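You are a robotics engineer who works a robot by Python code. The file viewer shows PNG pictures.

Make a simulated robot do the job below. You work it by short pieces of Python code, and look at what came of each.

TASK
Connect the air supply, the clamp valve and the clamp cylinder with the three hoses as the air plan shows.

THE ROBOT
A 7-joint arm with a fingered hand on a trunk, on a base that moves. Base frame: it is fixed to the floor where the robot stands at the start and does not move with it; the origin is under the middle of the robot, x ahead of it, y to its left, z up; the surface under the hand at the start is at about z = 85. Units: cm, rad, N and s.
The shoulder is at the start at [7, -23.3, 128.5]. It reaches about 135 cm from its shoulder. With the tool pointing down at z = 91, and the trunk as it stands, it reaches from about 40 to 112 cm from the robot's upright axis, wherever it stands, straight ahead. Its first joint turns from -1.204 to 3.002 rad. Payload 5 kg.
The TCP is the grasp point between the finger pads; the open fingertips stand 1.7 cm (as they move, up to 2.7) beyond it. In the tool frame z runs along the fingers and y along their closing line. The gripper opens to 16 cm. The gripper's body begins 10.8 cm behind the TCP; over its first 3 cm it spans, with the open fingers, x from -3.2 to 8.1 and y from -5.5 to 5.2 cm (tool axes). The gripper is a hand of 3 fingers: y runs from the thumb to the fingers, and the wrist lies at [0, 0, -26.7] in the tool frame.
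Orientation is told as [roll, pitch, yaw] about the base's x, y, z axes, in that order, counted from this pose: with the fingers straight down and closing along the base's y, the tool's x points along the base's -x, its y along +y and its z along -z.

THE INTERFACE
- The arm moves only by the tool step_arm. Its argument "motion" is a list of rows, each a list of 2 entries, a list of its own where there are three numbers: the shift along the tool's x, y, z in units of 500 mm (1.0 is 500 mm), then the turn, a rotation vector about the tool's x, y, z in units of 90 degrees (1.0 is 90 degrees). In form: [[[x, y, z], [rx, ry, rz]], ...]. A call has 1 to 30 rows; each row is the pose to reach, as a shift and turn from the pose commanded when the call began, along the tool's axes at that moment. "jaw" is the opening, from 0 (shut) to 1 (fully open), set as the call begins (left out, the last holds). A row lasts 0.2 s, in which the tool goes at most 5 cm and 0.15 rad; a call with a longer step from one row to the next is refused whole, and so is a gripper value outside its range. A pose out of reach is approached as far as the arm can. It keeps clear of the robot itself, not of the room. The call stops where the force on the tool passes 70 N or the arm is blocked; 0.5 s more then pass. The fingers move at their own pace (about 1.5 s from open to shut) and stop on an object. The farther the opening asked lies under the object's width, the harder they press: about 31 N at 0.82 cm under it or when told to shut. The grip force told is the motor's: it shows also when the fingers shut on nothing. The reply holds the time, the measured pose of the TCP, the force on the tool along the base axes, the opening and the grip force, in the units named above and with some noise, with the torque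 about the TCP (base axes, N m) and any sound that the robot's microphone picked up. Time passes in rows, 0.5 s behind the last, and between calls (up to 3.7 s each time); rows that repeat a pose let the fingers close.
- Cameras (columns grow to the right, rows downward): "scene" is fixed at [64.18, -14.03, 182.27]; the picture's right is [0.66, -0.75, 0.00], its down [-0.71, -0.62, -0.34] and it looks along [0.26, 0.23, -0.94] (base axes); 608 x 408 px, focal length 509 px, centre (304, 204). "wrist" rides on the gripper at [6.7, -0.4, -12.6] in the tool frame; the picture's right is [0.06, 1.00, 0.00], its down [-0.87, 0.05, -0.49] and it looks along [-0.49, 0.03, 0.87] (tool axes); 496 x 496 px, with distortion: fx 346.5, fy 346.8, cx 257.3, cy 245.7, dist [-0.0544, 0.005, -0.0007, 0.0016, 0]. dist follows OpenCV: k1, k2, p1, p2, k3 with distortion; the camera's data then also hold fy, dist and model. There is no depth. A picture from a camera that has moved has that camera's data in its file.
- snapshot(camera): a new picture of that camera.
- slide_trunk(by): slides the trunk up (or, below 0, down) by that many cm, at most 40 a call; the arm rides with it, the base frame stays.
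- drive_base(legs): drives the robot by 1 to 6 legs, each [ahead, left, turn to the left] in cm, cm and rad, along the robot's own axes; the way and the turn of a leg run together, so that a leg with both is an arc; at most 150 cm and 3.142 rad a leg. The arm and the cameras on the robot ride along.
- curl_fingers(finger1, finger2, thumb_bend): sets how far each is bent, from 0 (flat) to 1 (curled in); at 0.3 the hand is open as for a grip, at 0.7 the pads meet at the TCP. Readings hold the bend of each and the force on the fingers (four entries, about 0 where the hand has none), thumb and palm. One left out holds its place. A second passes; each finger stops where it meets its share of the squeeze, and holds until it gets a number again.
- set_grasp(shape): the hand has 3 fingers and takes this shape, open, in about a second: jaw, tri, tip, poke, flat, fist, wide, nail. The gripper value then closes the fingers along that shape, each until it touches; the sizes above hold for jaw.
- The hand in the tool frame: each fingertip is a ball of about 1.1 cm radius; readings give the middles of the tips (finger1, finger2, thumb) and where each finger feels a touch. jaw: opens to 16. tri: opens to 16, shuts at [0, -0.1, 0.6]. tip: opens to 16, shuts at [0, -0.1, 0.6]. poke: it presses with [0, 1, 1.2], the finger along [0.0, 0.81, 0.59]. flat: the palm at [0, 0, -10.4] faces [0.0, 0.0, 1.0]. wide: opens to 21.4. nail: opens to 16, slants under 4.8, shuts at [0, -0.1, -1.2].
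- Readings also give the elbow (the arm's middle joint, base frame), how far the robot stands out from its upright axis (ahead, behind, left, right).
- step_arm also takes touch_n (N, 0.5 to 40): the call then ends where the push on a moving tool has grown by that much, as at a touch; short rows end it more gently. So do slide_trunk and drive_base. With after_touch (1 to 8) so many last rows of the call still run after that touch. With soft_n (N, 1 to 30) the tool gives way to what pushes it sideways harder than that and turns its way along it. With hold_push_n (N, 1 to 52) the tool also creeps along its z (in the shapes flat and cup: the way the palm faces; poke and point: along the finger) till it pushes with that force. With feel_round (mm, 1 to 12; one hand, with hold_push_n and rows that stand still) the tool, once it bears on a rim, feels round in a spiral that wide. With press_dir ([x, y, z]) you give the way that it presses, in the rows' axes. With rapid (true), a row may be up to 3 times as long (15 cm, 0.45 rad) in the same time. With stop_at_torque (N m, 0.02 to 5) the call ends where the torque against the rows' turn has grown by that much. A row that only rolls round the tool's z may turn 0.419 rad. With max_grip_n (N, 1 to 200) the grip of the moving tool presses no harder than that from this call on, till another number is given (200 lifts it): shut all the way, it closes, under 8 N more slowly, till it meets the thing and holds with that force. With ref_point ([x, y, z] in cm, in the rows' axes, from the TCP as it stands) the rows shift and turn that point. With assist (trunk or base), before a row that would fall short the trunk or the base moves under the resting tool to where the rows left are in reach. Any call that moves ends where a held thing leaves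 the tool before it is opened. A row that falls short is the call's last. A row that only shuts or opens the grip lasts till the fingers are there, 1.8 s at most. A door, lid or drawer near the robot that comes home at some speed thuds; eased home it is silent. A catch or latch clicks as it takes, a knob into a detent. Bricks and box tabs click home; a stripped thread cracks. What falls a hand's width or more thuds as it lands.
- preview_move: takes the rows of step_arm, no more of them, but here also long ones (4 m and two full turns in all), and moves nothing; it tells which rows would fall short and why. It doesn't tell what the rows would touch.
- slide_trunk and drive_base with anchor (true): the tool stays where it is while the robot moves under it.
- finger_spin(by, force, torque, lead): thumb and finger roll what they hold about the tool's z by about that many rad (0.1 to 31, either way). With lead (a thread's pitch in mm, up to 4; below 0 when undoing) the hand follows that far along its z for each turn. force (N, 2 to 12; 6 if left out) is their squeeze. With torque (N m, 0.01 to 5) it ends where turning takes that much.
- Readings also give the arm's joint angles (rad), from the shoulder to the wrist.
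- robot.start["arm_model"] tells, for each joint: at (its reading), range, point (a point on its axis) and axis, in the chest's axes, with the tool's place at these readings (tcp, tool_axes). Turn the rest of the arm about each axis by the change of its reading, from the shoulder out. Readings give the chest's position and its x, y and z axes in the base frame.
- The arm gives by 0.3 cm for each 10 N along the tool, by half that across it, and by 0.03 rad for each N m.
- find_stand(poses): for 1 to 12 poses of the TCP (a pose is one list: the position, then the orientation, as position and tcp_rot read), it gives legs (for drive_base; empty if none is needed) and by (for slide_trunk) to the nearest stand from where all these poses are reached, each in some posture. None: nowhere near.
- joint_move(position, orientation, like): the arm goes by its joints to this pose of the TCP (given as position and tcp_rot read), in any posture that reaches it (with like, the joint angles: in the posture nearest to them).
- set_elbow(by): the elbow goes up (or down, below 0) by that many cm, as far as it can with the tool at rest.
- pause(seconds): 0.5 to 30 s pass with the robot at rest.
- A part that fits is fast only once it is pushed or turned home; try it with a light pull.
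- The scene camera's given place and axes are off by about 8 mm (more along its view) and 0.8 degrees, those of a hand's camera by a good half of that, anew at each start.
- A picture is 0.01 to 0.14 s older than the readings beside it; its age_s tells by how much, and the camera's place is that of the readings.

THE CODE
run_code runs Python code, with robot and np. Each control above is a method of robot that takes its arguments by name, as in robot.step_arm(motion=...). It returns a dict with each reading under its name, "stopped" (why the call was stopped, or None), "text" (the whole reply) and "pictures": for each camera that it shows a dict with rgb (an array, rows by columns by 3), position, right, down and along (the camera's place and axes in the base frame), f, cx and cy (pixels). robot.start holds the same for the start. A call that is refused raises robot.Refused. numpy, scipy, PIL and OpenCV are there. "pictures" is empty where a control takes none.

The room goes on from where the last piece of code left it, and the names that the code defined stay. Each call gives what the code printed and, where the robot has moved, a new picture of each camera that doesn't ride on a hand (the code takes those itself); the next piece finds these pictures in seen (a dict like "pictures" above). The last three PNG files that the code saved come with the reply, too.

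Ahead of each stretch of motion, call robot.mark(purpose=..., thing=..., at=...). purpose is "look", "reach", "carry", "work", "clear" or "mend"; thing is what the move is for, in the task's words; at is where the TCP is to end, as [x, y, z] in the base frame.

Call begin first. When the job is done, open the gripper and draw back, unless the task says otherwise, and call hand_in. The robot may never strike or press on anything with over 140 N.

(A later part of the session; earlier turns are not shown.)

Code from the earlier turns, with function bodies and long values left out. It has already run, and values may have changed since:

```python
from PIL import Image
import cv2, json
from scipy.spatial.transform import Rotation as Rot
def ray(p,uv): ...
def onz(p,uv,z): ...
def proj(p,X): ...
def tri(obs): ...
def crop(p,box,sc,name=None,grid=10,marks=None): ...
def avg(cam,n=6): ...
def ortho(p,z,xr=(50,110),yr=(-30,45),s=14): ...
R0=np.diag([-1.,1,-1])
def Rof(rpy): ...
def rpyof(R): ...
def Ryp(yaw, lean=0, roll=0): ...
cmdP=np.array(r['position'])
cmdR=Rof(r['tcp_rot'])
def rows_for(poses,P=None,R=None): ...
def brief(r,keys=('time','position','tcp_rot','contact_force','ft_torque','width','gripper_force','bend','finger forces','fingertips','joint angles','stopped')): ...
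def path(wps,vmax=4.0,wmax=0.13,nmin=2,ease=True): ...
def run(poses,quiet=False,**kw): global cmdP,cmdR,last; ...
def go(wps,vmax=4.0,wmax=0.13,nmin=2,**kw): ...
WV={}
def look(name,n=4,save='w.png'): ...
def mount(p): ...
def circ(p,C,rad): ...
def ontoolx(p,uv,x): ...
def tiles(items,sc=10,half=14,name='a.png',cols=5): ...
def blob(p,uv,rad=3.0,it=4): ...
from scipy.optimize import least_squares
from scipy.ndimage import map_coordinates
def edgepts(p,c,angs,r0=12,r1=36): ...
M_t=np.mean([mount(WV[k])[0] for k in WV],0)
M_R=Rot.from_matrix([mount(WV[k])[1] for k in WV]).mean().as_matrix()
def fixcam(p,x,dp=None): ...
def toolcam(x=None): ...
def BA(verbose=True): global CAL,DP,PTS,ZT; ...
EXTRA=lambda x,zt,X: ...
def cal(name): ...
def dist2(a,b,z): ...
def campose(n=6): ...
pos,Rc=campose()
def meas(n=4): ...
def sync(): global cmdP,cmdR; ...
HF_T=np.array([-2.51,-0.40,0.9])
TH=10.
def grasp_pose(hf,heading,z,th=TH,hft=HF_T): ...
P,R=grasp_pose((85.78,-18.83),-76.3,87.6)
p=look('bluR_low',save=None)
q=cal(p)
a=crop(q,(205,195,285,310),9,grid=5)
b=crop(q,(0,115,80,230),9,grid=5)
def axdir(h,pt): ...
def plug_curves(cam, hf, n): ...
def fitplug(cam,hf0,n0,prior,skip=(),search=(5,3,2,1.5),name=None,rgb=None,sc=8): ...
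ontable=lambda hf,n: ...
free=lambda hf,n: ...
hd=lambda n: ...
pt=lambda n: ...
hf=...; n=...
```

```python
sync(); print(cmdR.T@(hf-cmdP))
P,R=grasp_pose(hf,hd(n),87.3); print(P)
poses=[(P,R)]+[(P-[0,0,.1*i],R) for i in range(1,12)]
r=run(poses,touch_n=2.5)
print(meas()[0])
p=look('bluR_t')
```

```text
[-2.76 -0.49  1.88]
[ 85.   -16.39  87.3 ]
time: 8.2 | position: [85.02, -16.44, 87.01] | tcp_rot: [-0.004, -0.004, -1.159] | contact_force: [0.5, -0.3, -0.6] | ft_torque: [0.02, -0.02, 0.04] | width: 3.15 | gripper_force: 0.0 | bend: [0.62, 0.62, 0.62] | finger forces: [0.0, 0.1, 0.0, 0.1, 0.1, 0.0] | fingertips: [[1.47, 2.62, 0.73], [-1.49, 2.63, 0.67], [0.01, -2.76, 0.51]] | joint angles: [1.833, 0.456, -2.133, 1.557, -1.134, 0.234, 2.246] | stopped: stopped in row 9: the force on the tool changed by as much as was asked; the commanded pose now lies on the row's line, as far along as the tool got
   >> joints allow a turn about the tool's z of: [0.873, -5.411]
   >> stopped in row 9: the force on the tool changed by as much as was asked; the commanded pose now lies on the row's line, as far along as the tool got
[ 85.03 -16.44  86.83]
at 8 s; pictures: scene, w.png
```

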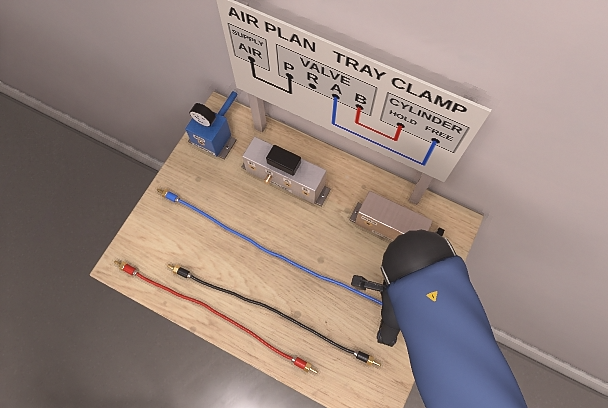

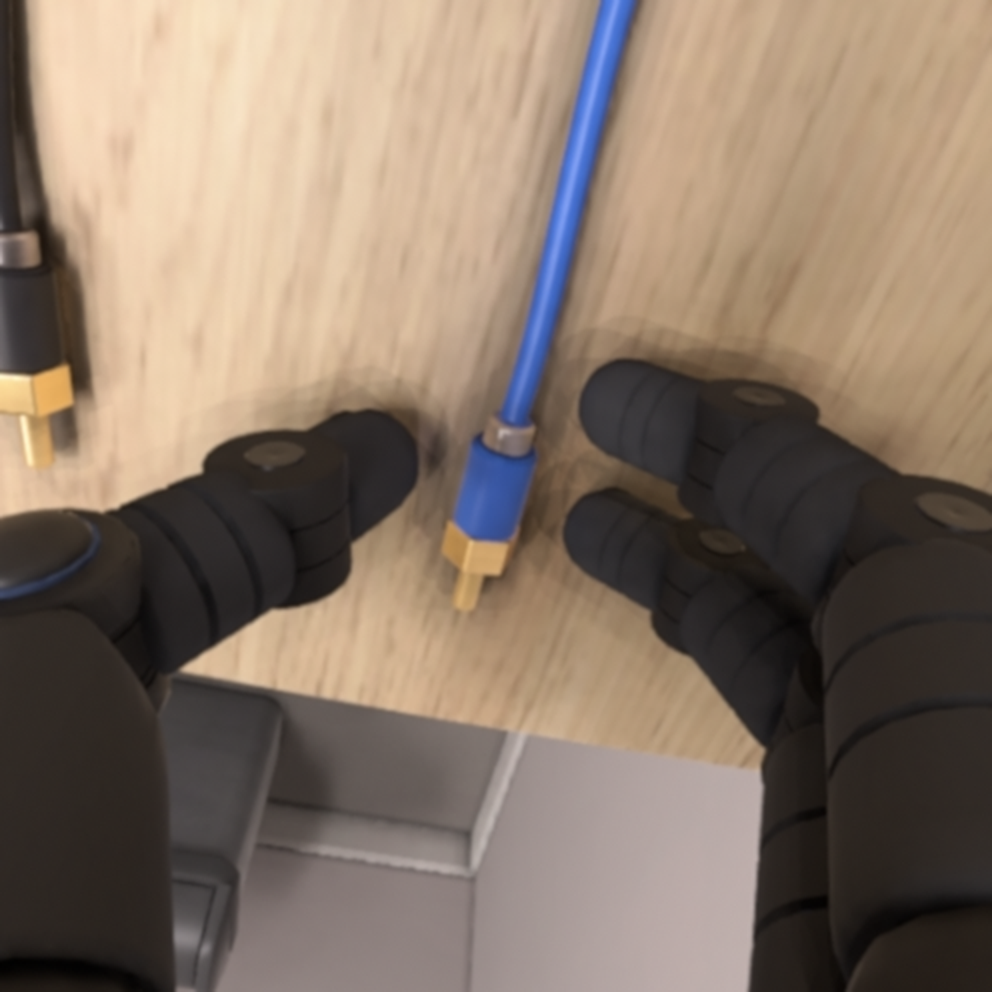

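```python
sync()
hf,n,e,k=fitplug(cal('bluR_t'),hf,n,ontable);print(hf,hd(n),pt(n),e,k,'tool',cmdR.T@(hf-cmdP))
r=run([(cmdP,cmdR)],jaw=0)
print(meas()[0])
p=look('bluR_g')
```

```text
[ 85.66 -18.87  85.83] -76.5 -0.2 0.44 46 tool [-2.47 -0.39  1.  ]
time: 9.7 | position: [84.99, -16.43, 86.96] | tcp_rot: [-0.002, -0.004, -1.159] | contact_force: [1.5, 0.2, 2.2] | ft_torque: [0.05, -0.01, 0.0] | width: 0.42 | gripper_force: 6.1 | bend: [0.7, 0.68, 0.68] | finger forces: [1.8, 0.7, 0.0, 0.0, 2.5, 0.0] | fingertips: [[1.43, 0.96, 0.82], [-1.54, 1.34, 0.62], [0.04, -1.83, 0.54]] | joint angles: [1.833, 0.456, -2.133, 1.555, -1.134, 0.234, 2.246] | stopped: None
   >> mean force: [0.26, 0.07, 0.7]
   >> touch: [[1.44, 0.46, 1.58], [-1.49, 0.46, 0.9], [0.0, -0.96, 0.98]]
   >> joints allow a turn about the tool's z of: [0.873, -5.411]
[ 85.17 -16.55  86.98]
at 10 s; pictures: scene, w.png
```

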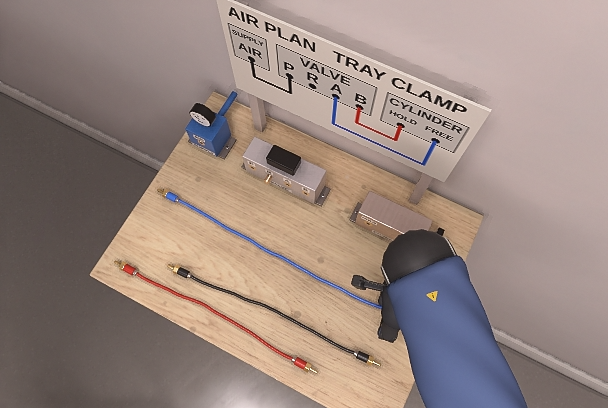

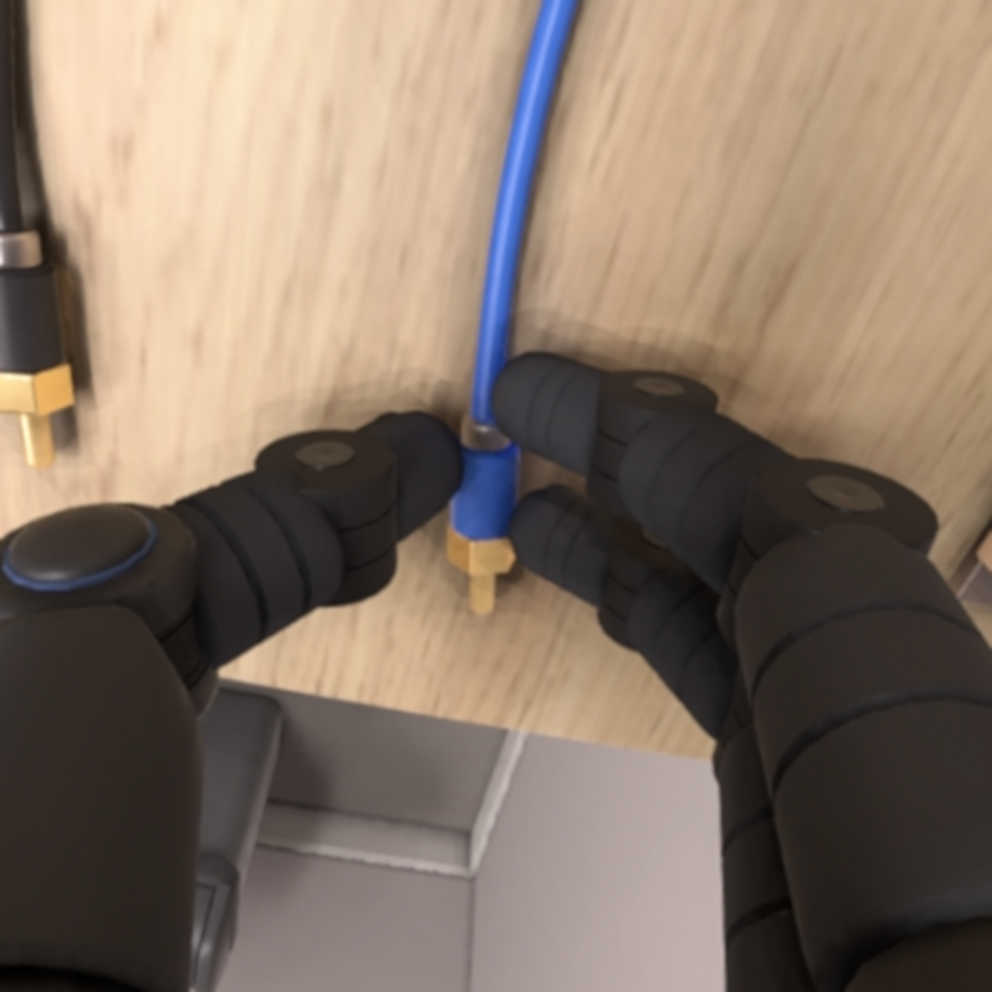

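```python
r=robot.pause(seconds=0.5);last=r;brief(r)
p=look('bluR_g2',save=None)
def inhand(name,hf0,n0,prior=free,skip=(),png='a.png',search=(5,3,2,1.5)):
    # fit in a frame F riding with the tool: x forward (-tool x), y left, z up (-tool z)
    tc=toolcam();c=dict(tc)
    for k in('position','right','down','along'): c[k]=R0@tc[k]
    c['rgb']=WV[name]['rgb']
    return fitplug(c,np.array(hf0,float),np.array(n0,float),prior,skip,search=search,name=png)
o=inhand('bluR_g2',[2.5,-.1,-1.0],axdir(0.02,0),lambda hf,n:[(hf[2]+1.0)/.03,n[2]/.02]);print(o[0],hd(o[1]),pt(o[1]),o[2:])
g=dict(p);g['rgb']=(255*(p['rgb']/255.)**.6).astype(np.uint8)
crop(g,(170,150,330,330),6,'b.png')
```

```text
time: 10.2 | position: [84.96, -16.45, 86.92] | tcp_rot: [-0.004, -0.004, -1.159] | contact_force: [0.4, 1.2, 1.3] | ft_torque: [0.04, 0.0, -0.02] | width: 0.39 | gripper_force: 5.3 | bend: [0.7, 0.69, 0.68] | finger forces: [1.3, 2.8, 0.1, 0.0, 6.5, 0.1] | fingertips: [[1.41, 0.86, 0.69], [-1.51, 1.24, 0.6], [0.02, -1.68, 0.46]] | joint angles: [1.833, 0.456, -2.133, 1.555, -1.134, 0.234, 2.246] | stopped: None
   >> mean force: [0.18, 0.34, 1.19]
   >> touch: [[1.09, 0.25, 1.13], [-1.53, 0.45, 0.91], [-0.07, -0.73, 0.97]]
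[ 2.49 -0.26 -1.02] 1.6 -0.3 (0.48, 34)
at 10 s; pictures: scene, a.png, b.png
```

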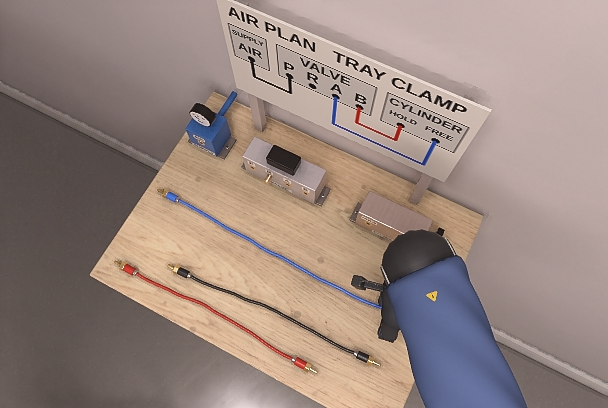

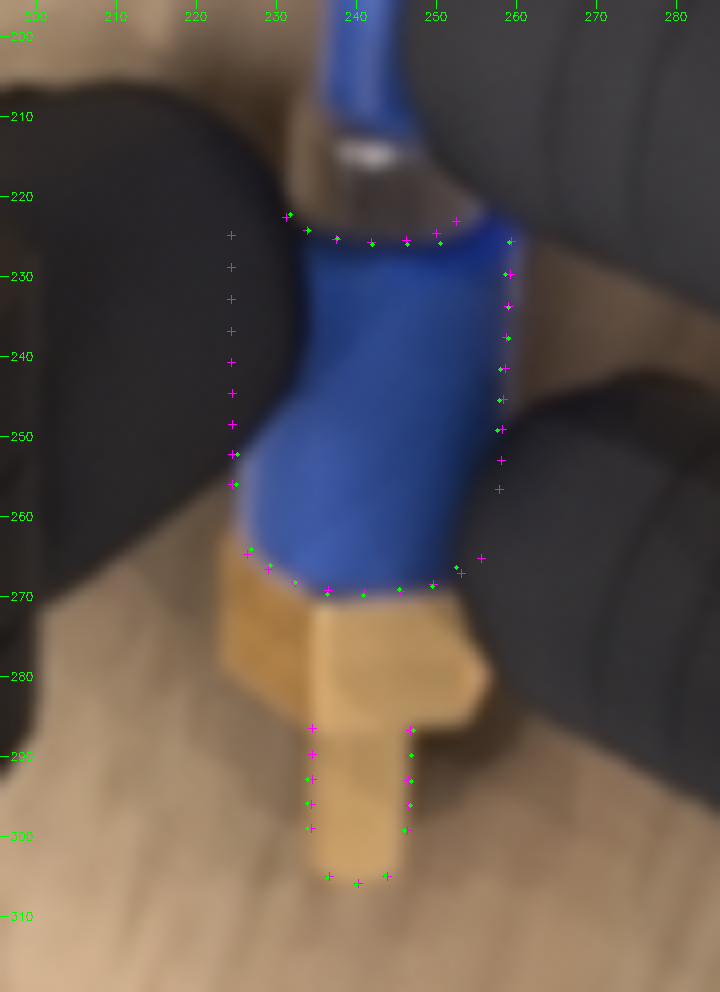

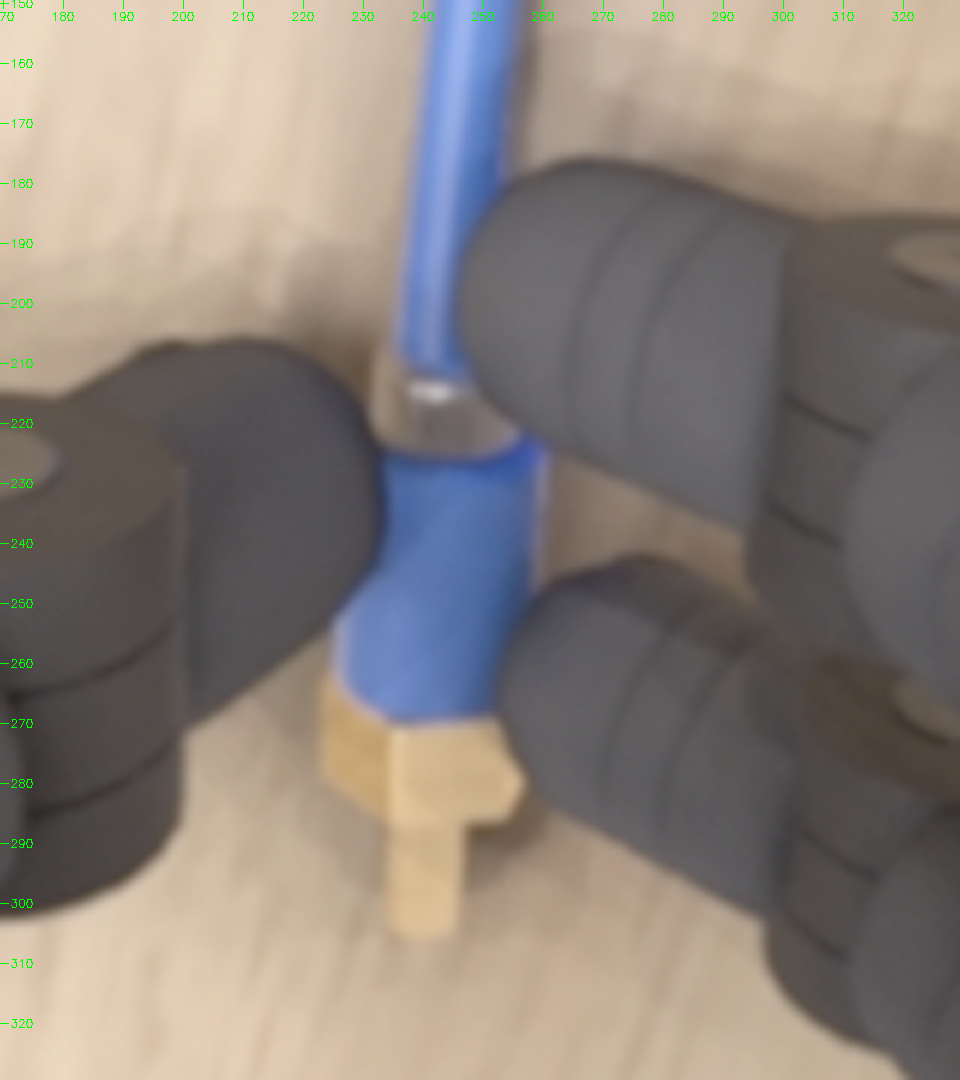

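```python
ANG=13.5
U=np.array([np.cos(np.radians(ANG)),np.sin(np.radians(ANG)),0]);V=np.array([-U[1],U[0],0]);Z=np.array([0,0,1.])
cmdP=np.array([84.99,-16.43,86.92]);cmdR=Rof([-0.003,-0.004,-1.159])
robot.mark(purpose='carry',thing='blue hose plug to cylinder port FREE',at=[90.3,-12.2,90.5])
r=go([(cmdP+[0,0,2.2],Ryp(-66.4))],vmax=.7,nmin=4)
p=look('bluR_l')
o=inhand('bluR_l',[2.5,-.26,-1.0],axdir(0.02,0));print(o[0],hd(o[1]),pt(o[1]),o[2:])
```

```text
time: 11.7 | position: [85.12, -16.54, 88.98] | tcp_rot: [-0.004, -0.004, -1.159] | contact_force: [0.0, -0.4, -0.1] | ft_torque: [-0.05, -0.01, 0.0] | width: 0.33 | gripper_force: 5.5 | bend: [0.7, 0.68, 0.68] | finger forces: [0.9, 2.0, 0.0, 0.0, 5.1, 0.1] | fingertips: [[1.49, 0.96, 0.85], [-1.52, 1.36, 0.74], [0.02, -1.68, 0.46]] | joint angles: [1.854, 0.461, -2.119, 1.564, -1.157, 0.248, 2.246] | stopped: None
   >> touch: [[0.77, 0.31, 0.98], [-1.5, 0.58, 0.96], [-0.05, -0.81, 0.95]]
   >> joints allow a turn about the tool's z of: [0.873, -5.411]
[ 2.79 -0.28 -1.46] 0.8 2.0 (0.34, 36)
at 12 s; pictures: scene, w.png, a.png
```

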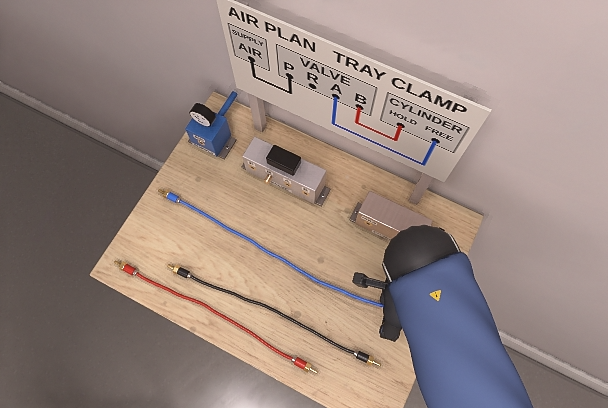

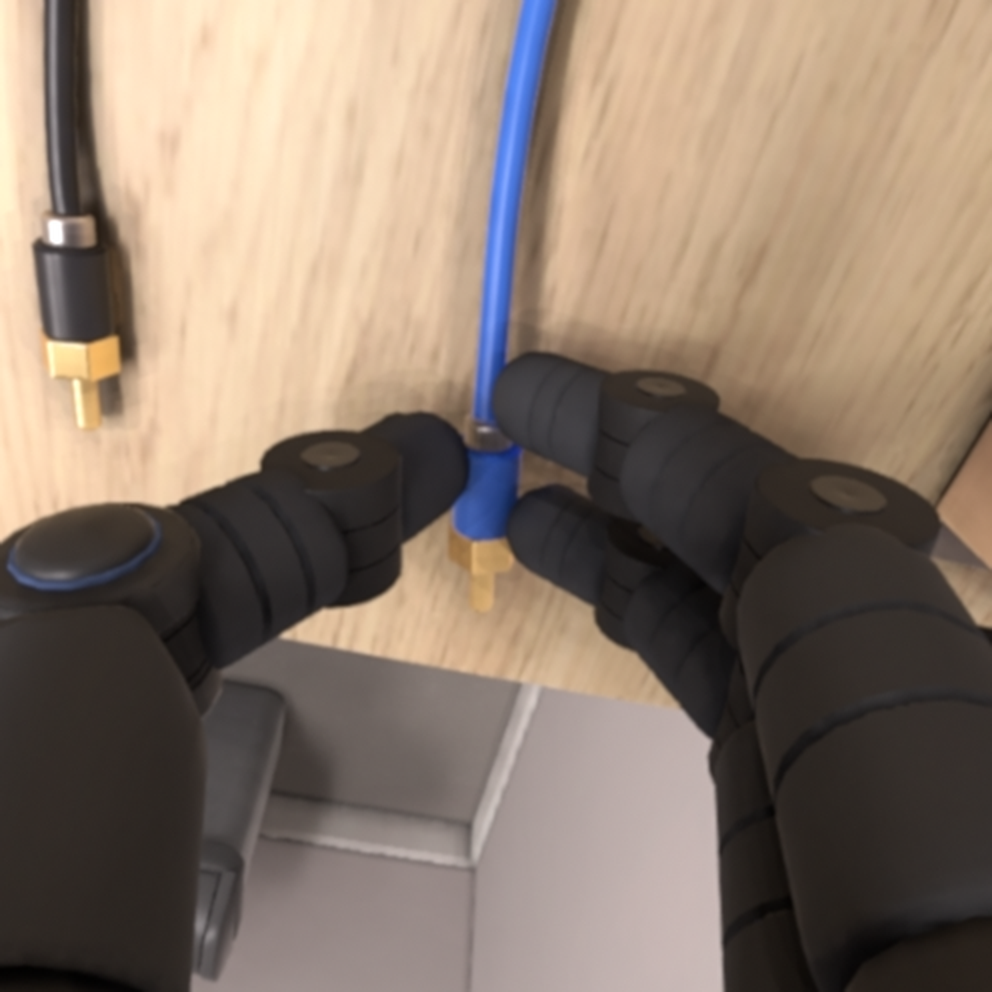

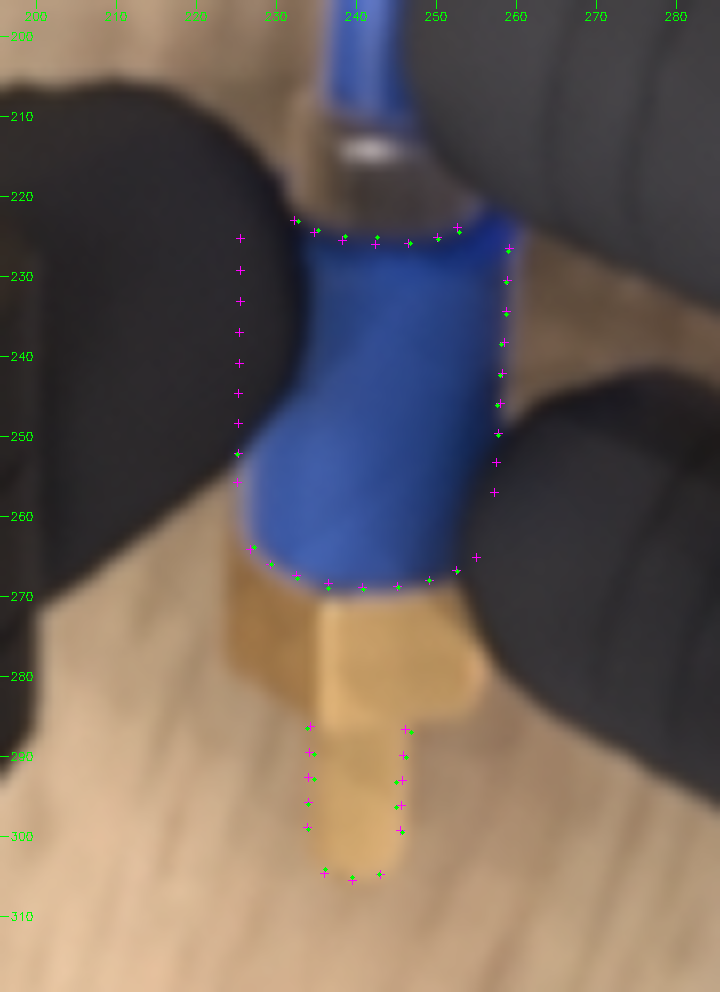

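```python
def orth2(p,z,xr,yr,s):
    xs=np.arange(xr[0],xr[1],1/s); ys=np.arange(yr[0],yr[1],1/s)
    XX,YY=np.meshgrid(xs,ys,indexing='ij')
    uv=proj(p,np.stack([XX.ravel(),YY.ravel(),np.full(XX.size,z)],1)).reshape(*XX.shape,2).astype(np.float32)
    rgb=cv2.remap(p['rgb'],uv[...,0],uv[...,1],cv2.INTER_CUBIC).astype(np.float32)
    g=np.log(rgb.mean(2)+5)
    ok=(rgb[...,0]>120)&(rgb[...,0]>rgb[...,2]*1.15)&(rgb[...,0]<rgb[...,2]*1.65)&(rgb[...,0]<rgb[...,1]*1.3)
    ok=cv2.erode(ok.astype(np.uint8),np.ones((int(s*.6),)*2,np.uint8))>0
    hp=cv2.GaussianBlur(g,(0,0),s*.06)-cv2.GaussianBlur(g*ok,(0,0),s*.35)/(cv2.GaussianBlur(ok.astype(np.float32),(0,0),s*.35)+1e-6)
    return (hp*ok).astype(np.float32),ok
def texmatch(a,b,z,xr,yr,s=20,win=2.0,sr=.5,thr=.7):
    A,ma=orth2(a,z,xr,yr,s);B,mb=orth2(b,z,xr,yr,s);w=int(win*s/2);k=int(sr*s);out=[]
    for i in range(w+k,A.shape[0]-w-k,w):
        for j in range(w+k,A.shape[1]-w-k,w):
            if ma[i-w:i+w,j-w:j+w].mean()<.98 or mb[i-w:i+w,j-w:j+w].mean()<.98: continue
            c=cv2.matchTemplate(B[i-w-k:i+w+k,j-w-k:j+w+k],A[i-w:i+w,j-w:j+w],cv2.TM_CCOEFF_NORMED)
            u,v=np.unravel_index(c.argmax(),c.shape)
            if c[u,v]<thr or min(u,v)==0 or max(u,v)==2*k: continue
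            H=np.array([[c[u+1,v]-2*c[u,v]+c[u-1,v],(c[u+1,v+1]+c[u-1,v-1]-c[u+1,v-1]-c[u-1,v+1])/4],[0,c[u,v+1]-2*c[u,v]+c[u,v-1]]]);H[1,0]=H[0,1]
            d=-np.linalg.solve(H,[(c[u+1,v]-c[u-1,v])/2,(c[u,v+1]-c[u,v-1])/2]);d=np.clip(d,-1,1)
            X=np.array([xr[0]+i/s,yr[0]+j/s,z]);out.append((X,X+np.r_[(np.array([u,v])-k+d)/s,0],c[u,v]))
    return out
for other in('bluR_t','bluR_l','bluR_low'):
    a,b=cal('bluR_h'),cal(other)
    m=texmatch(a,b,ZT,(72,96),(-26,-6))
    X=np.array([x[0][:2] for x in m]);Y=np.array([x[1][:2] for x in m])
    M,inl=cv2.estimateAffinePartial2D(X.astype(np.float32),Y.astype(np.float32),ransacReprojThreshold=.12)
    sc=np.hypot(M[0,0],M[0,1]);ha=a['position'][2]-ZT;hb=b['position'][2]-ZT
    dz=(sc-1)/(1/hb-1/ha)
    print(other,len(m),inl.sum(),'scale',round(sc,4),'table',round(ZT+dz,2),'shift',(Y-X).mean(0),'cam z',a['position'][2],b['position'][2],WV[other]['tcp'])
```

```text
bluR_t 58 56 scale 0.9861 table 84.62 shift [-0.05 -0.04] cam z 108.2501530194797 99.21575545073694 [ 85.02 -16.44  87.01]
bluR_l 66 66 scale 0.9949 table 84.84 shift [-0.04 -0.25] cam z 108.2501530194797 101.40587283080917 [ 85.12 -16.54  88.98]
bluR_low 63 61 scale 0.9888 table 84.63 shift [-0.07 -0.04] cam z 108.2501530194797 100.20603861645223 [ 84.9  -16.14  87.82]
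at 12 s; pictures: none, as the robot has not moved
```

```python
robot.mark(purpose='mend',thing='blue hose plug, gripped too shallow',at=[84.95,-16.3,86.7])
# commanded pose is tracked: 2.2 above the first grip
Rg=cmdR.copy(); back=Rg[:,0]
r=go([(cmdP-[0,0,2.15],Rg)],vmax=.9,nmin=4,quiet=True); print(r['position'],r['contact_force'])
r=run([(cmdP+back*.12,Rg)],jaw=2.5/16,quiet=True); print(r['position'],r['width'])
r=run([(cmdP,Rg)]*4,hold_push_n=4)
p=look('bluR_t2')
```

```text
[84.96, -16.57, 87.13] [0.2, 0.5, 1.7]
[84.87, -16.48, 86.91] 1.87
time: 14.5 | position: [84.97, -16.33, 86.89] | tcp_rot: [-0.004, -0.004, -1.159] | contact_force: [-0.3, 0.3, 4.9] | ft_torque: [0.01, 0.03, 0.02] | width: 2.52 | gripper_force: 0.1 | bend: [0.64, 0.64, 0.63] | finger forces: [0.2, 1.5, 0.1, 0.0, 2.3, 0.0] | fingertips: [[1.45, 2.3, 0.61], [-1.49, 2.36, 0.61], [-0.04, -2.51, 0.45]] | joint angles: [1.824, 0.459, -2.121, 1.555, -1.145, 0.227, 2.243] | stopped: None
   >> mean force: [-0.29, 0.16, 2.79]
   >> touch: [-, [-1.37, 2.09, 1.94], [0.28, -2.69, 1.91]]
   >> joints allow a turn about the tool's z of: [0.873, -5.411]
at 15 s; pictures: scene, w.png
```

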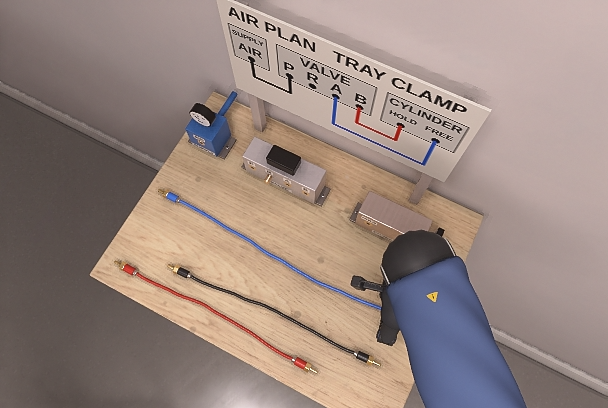

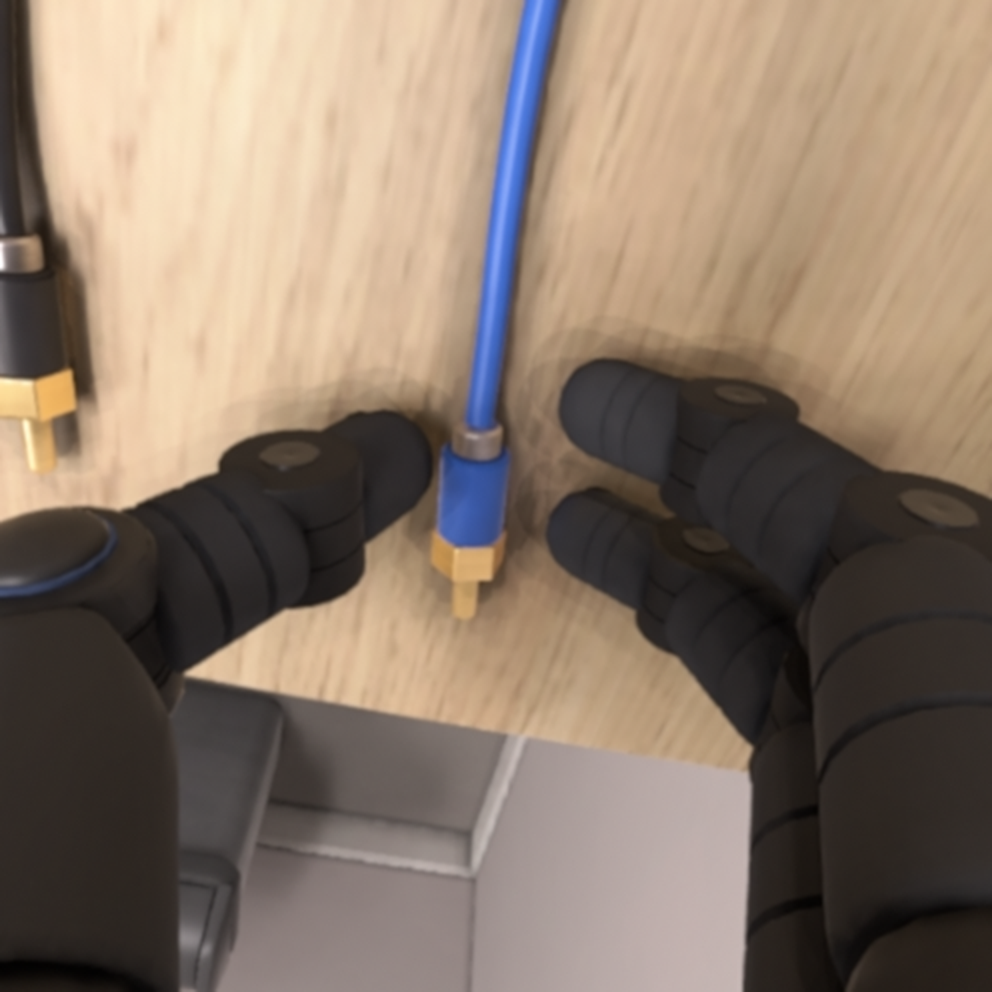

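```python
r=run([(cmdP-Rg[:,1]*.3,Rg)]+[(cmdP-Rg[:,1]*.3,Rg)]*6,jaw=0,hold_push_n=4)
p=look('bluR_g3')
o=inhand('bluR_g3',[2.8,-.26,-1.25],axdir(0.02,0),lambda hf,n:[(hf[2]+1.25)/.03,n[2]/.02]);print(o[0],hd(o[1]),pt(o[1]),o[2:])
```

```text
time: 16.4 | position: [84.62, -16.54, 86.97] | tcp_rot: [0.005, -0.001, -1.161] | contact_force: [0.7, 0.1, 2.2] | ft_torque: [0.03, -0.05, -0.02] | width: 0.55 | gripper_force: 7.8 | bend: [0.71, 0.68, 0.67] | finger forces: [3.0, 1.8, 0.0, 0.1, 5.2, 0.1] | fingertips: [[1.56, 0.8, 0.68], [-1.44, 1.49, 0.59], [-0.02, -1.71, 0.44]] | joint angles: [1.824, 0.471, -2.115, 1.569, -1.14, 0.216, 2.248] | stopped: None
   >> mean force: [-0.44, -0.15, 4.23]
   >> touch: [[1.26, 0.41, 1.55], [-1.57, 0.52, 0.83], [-0.02, -0.89, 0.99]]
   >> joints allow a turn about the tool's z of: [0.873, -5.411]
[ 2.85 -0.15 -1.24] 4.5 4.7 (0.4, 40)
at 16 s; pictures: scene, w.png, a.png
```

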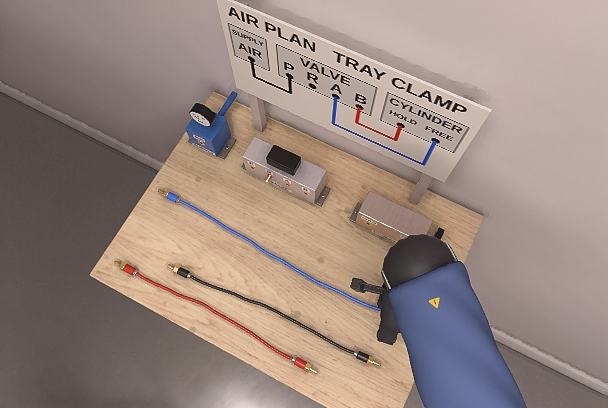

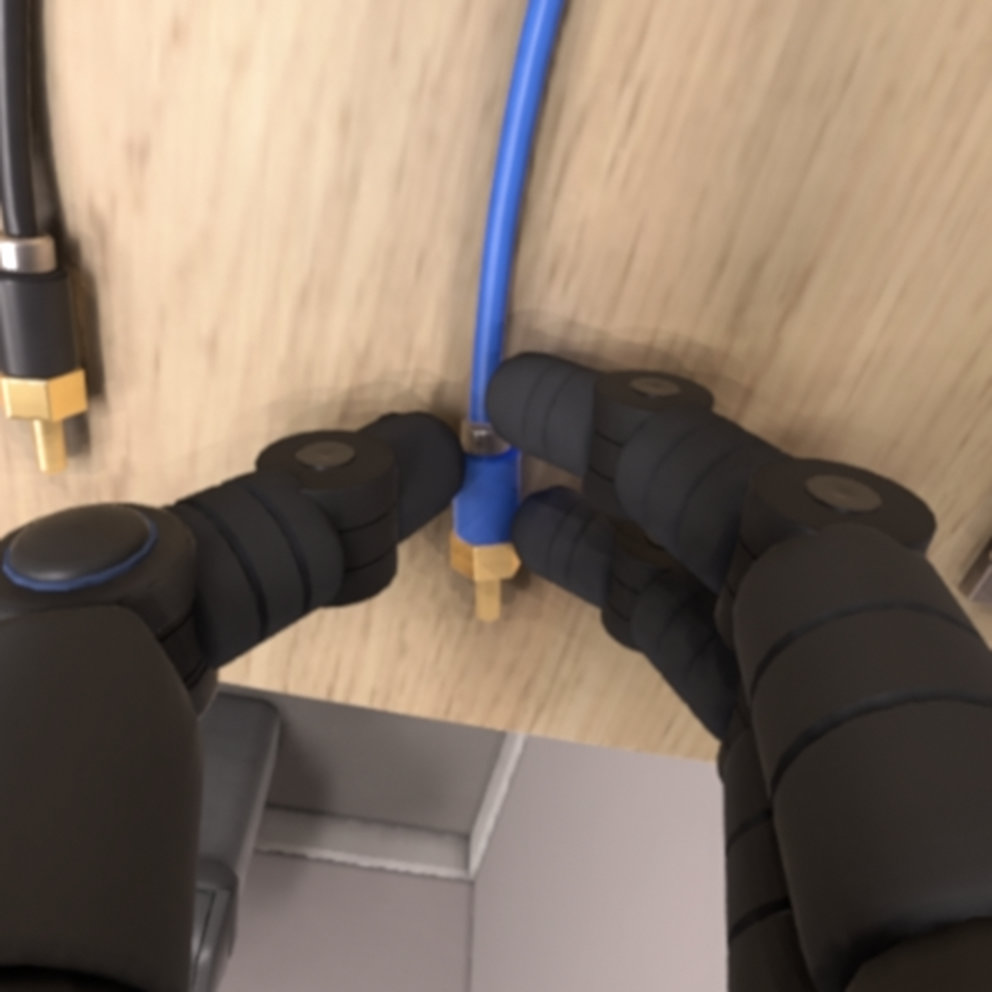

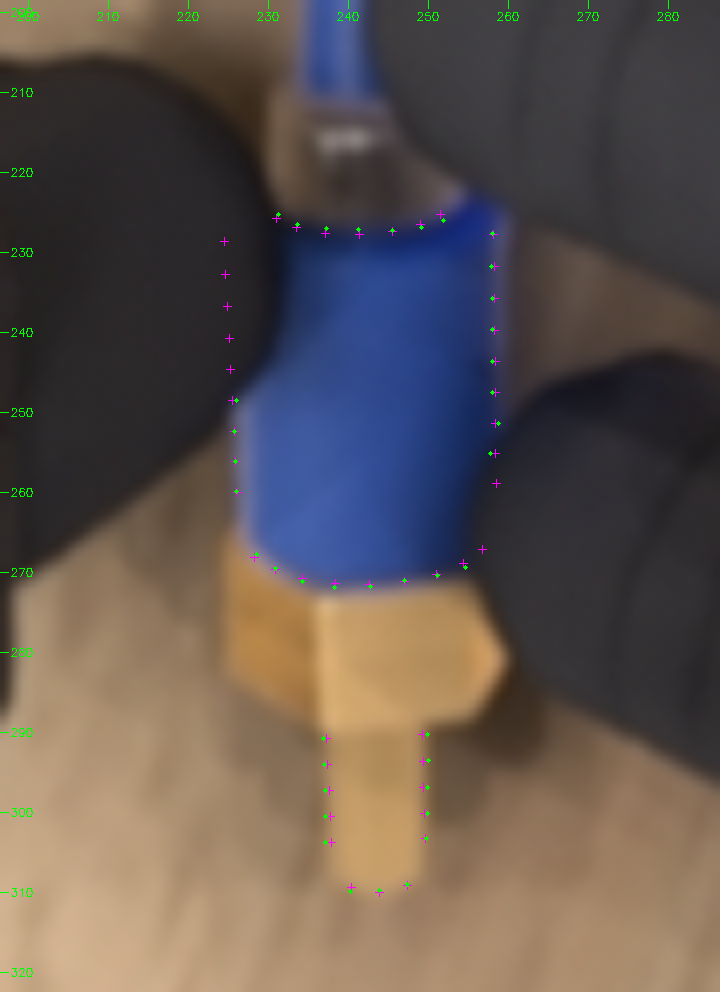

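```python
robot.mark(purpose='mend',thing='blue hose plug, grip anew with the nails',at=[84.7,-16.5,90.4])
P0=cmdP.copy()
r=run([(P0+[0,0,.1],Rg),(P0+[0,0,.2],Rg),(P0+[0,0,1.0],Rg),(P0+[0,0,2.5],Rg),(P0+[0,0,3.5],Rg)],jaw=4./16,quiet=True);print(r['position'],r['width'],r['contact_force'])
r=robot.set_grasp(shape='nail');last=r;brief(r)
r=run([(cmdP,Rg)],jaw=2.8/16)
p=look('bluR_n')
```

```text
[84.62, -16.52, 90.26] 3.98 [-0.7, -0.2, -0.2]
time: 18.8 | position: [84.61, -16.52, 90.24] | tcp_rot: [-0.005, 0.007, -1.16] | contact_force: [-1.5, -1.5, -0.4] | ft_torque: [0.01, 0.01, 0.03] | width: 15.92 | gripper_force: 0.1 | bend: [0.31, 0.31, 0.32] | finger forces: [0.1, 0.1, 0.0, 0.1, 0.1, 0.0] | fingertips: [[1.46, 8.81, 0.71], [-1.5, 8.9, 0.75], [0.03, -8.94, 0.57]] | joint angles: [1.857, 0.476, -2.094, 1.573, -1.182, 0.255, 2.239] | stopped: None
time: 21.6 | position: [84.61, -16.53, 90.24] | tcp_rot: [-0.005, 0.007, -1.16] | contact_force: [0.7, 0.4, 1.3] | ft_torque: [0.03, 0.0, -0.02] | width: 2.9 | gripper_force: 0.1 | bend: [0.69, 0.68, 0.54] | finger forces: [0.0, 0.0, 0.0, 0.0, 0.1, 0.0] | fingertips: [[1.52, 2.35, -1.13], [-1.44, 2.39, -1.18], [-0.06, -2.57, -1.26]] | joint angles: [1.855, 0.476, -2.094, 1.573, -1.182, 0.255, 2.239] | stopped: None
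   >> mean force: [0.02, 0.01, 0.05]
   >> joints allow a turn about the tool's z of: [0.873, -5.411]
at 22 s; pictures: scene, w.png
```

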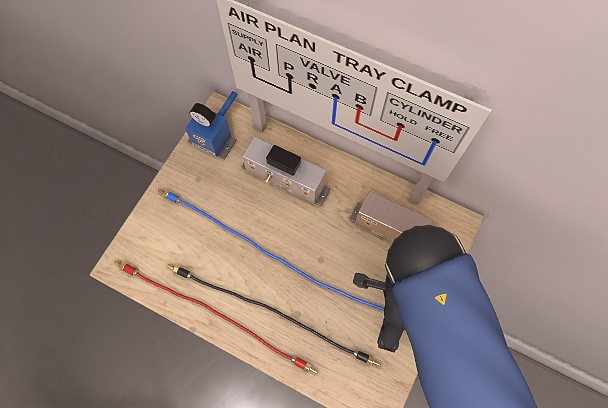

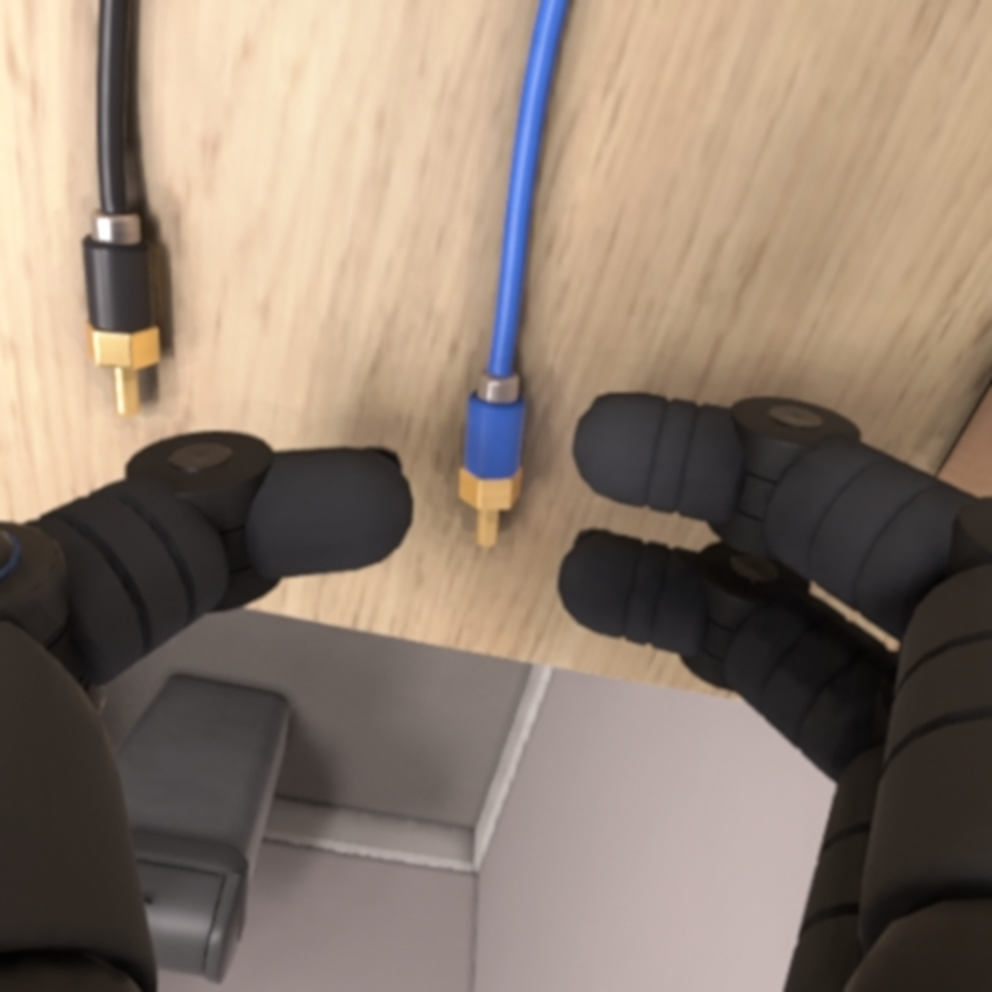

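```python
ZT=84.85
q=cal('bluR_n')
print('knuckles',ontoolx(q,(397,208),2.7),ontoolx(q,(376,285),-.3),ontoolx(q,(101,229),1.2))
c0=onz(q,(245,246),ZT+.76)
hf,n,e,k=fitplug(q,c0+axdir(np.radians(-67),0)*.3,axdir(np.radians(-67),0),ontable,name='a.png',search=(8,5,3,2,1.5));print(hf,hd(n),pt(n),e,k)
Pm,Rm=meas();print(Pm,'tool',Rm.T@(hf-Pm),cmdP)
```

```text
knuckles [ 2.7   4.63 -2.27] [-0.3   4.68 -2.24] [ 1.2  -4.97 -2.  ]
[ 85.62 -19.2   85.61] -67.4 0.6 0.3 46
[ 84.68 -16.52  90.19] tool [-2.87 -0.18  4.56] [ 84.62 -16.54  90.47]
at 22 s; pictures: a.png
```

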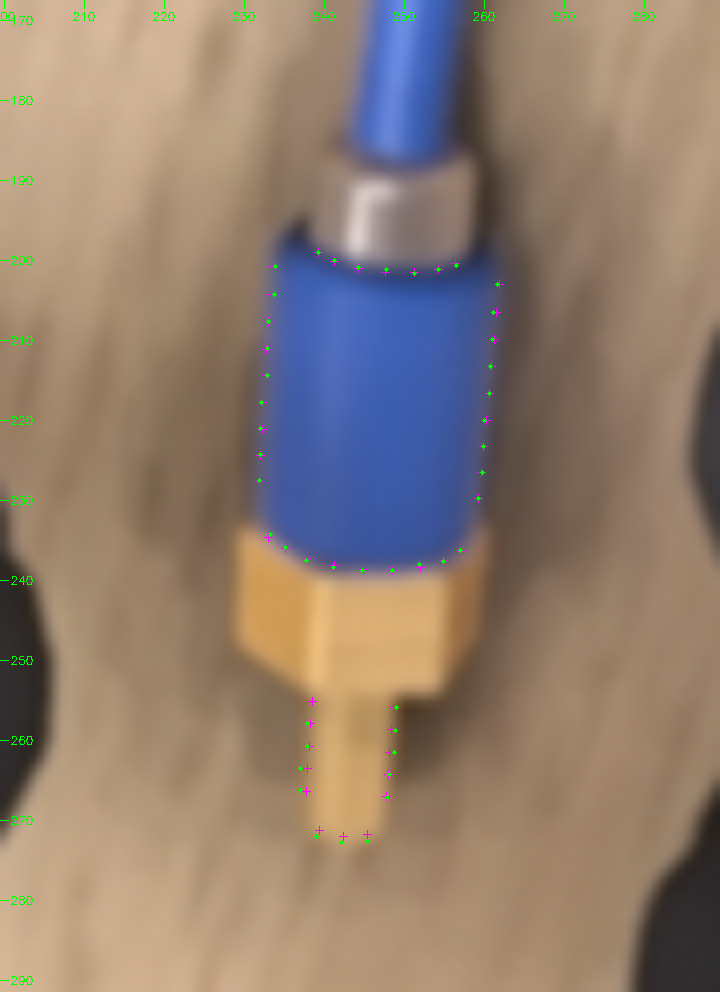

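```python
cmdP=np.array([84.63,-16.52,90.24]);cmdR=Rof([-0.005,0.007,-1.16])
P,R=grasp_pose(hf,hd(n),85.4,th=7,hft=(-2.72,-0.42));print(P)
robot.mark(purpose='mend',thing='blue hose plug, grip anew with the nails',at=[float(P[0]),float(P[1]),85.0])
r=go([(P+[0,0,1.5],R),(P,R)],vmax=1.5,quiet=True);print(r['position'],r['contact_force'],r['finger forces'])
r=run([(cmdP,cmdR)]*6,hold_push_n=3)
p=look('bluR_n2')
```

```text
[ 84.64 -16.63  85.4 ]
[84.49, -16.69, 85.42] [0.1, -0.1, 0.2] [0.0, 0.0, 0.1, 0.0, 0.1, 0.0]
time: 24.6 | position: [84.54, -16.64, 84.87] | tcp_rot: [0.001, -0.004, -1.055] | contact_force: [0.0, -0.5, 3.9] | ft_torque: [-0.03, 0.02, 0.01] | width: 2.91 | gripper_force: 0.1 | bend: [0.68, 0.69, 0.54] | finger forces: [0.6, 0.6, 0.0, 0.1, 2.0, 0.0] | fingertips: [[1.47, 2.44, -1.21], [-1.44, 2.39, -1.18], [-0.06, -2.57, -1.26]] | joint angles: [1.801, 0.463, -2.128, 1.559, -1.122, 0.202, 2.14] | stopped: None
   >> mean force: [-0.15, -0.05, 0.83]
   >> touch: [[1.74, 1.96, -0.19], [-1.34, 1.94, -0.14], [-0.01, -2.57, -0.17]]
   >> joints allow a turn about the tool's z of: [0.873, -5.236]
at 25 s; pictures: scene, w.png
```

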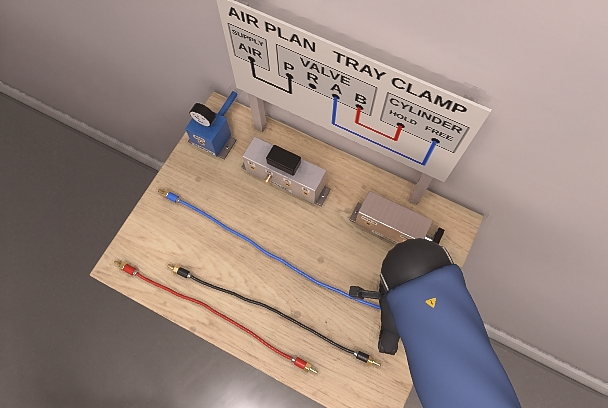

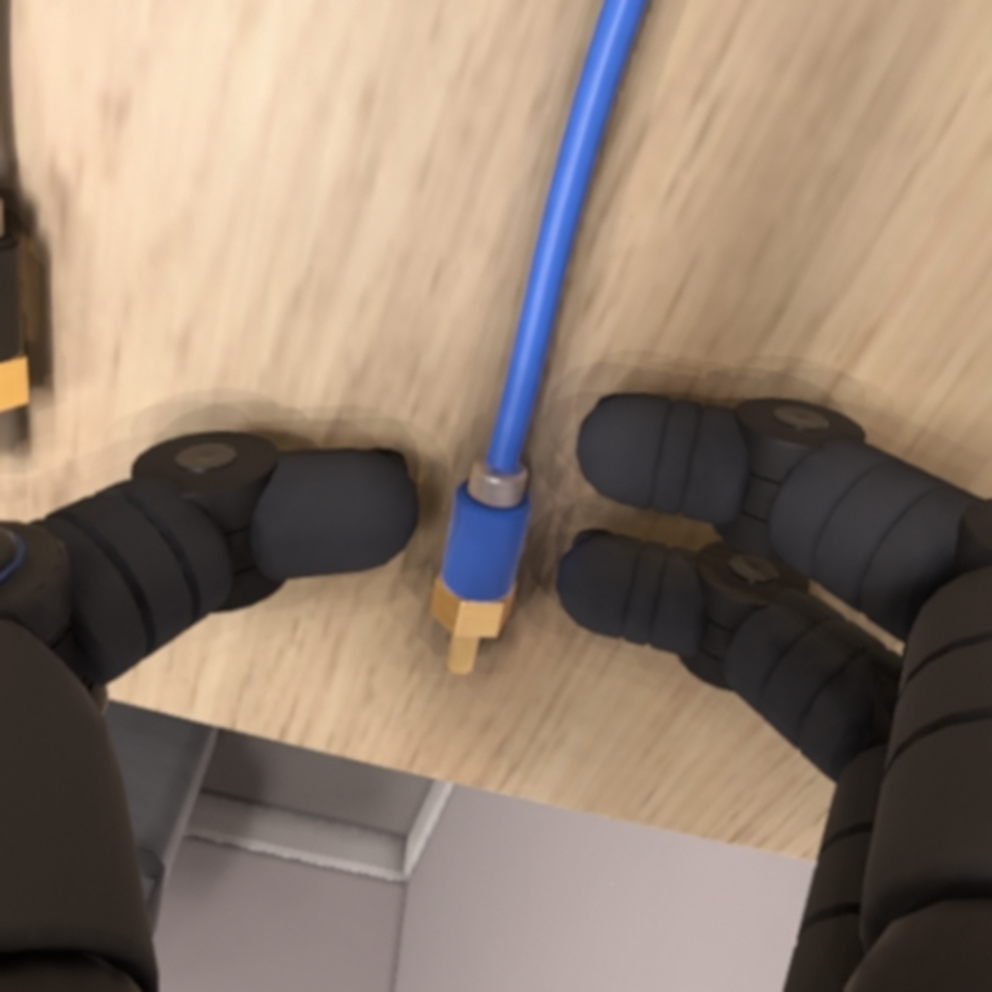

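```python
o=inhand('bluR_n2',[2.7,-.4,.92],axdir(-.12,0),lambda hf,n:[(hf[2]-.92)/.03,n[2]/.02],search=(8,5,3,2,1.5));print(o[0],hd(o[1]),pt(o[1]),o[2:])
o=inhand('bluR_n2',o[0],o[1]);print('free',o[0],hd(o[1]),pt(o[1]),o[2:])
r=run([(cmdP,cmdR)]*6,jaw=0,hold_push_n=3)
p=look('bluR_g4')
o=inhand('bluR_g4',[2.75,-.2,.95],axdir(0,0),search=(8,5,3,2,1.5));print(o[0],hd(o[1]),pt(o[1]),o[2:])
```

```text
[ 2.68 -0.44  0.87] -7.0 0.2 (0.35, 47)
free [ 2.77 -0.44  0.77] -7.0 0.8 (0.32, 47)
time: 26.3 | position: [84.6, -16.58, 84.95] | tcp_rot: [0.003, -0.002, -1.055] | contact_force: [1.9, 0.4, 4.9] | ft_torque: [0.09, -0.01, -0.06] | width: 0.73 | gripper_force: 0.6 | bend: [0.75, 0.72, 0.57] | finger forces: [4.7, 0.3, 0.0, 0.0, 2.4, 0.0] | fingertips: [[1.54, 0.93, -1.06], [-1.52, 1.54, -1.06], [-0.01, -2.03, -1.35]] | joint angles: [1.801, 0.464, -2.126, 1.56, -1.121, 0.201, 2.142] | stopped: None
   >> mean force: [0.66, 0.02, 3.71]
   >> touch: [[1.46, 0.77, -0.16], -, [0.05, -0.98, -1.0]]
   >> joints allow a turn about the tool's z of: [0.873, -5.236]
[ 2.92 -0.18  0.51] 5.7 2.6 (0.46, 42)
at 26 s; pictures: scene, w.png, a.png
```

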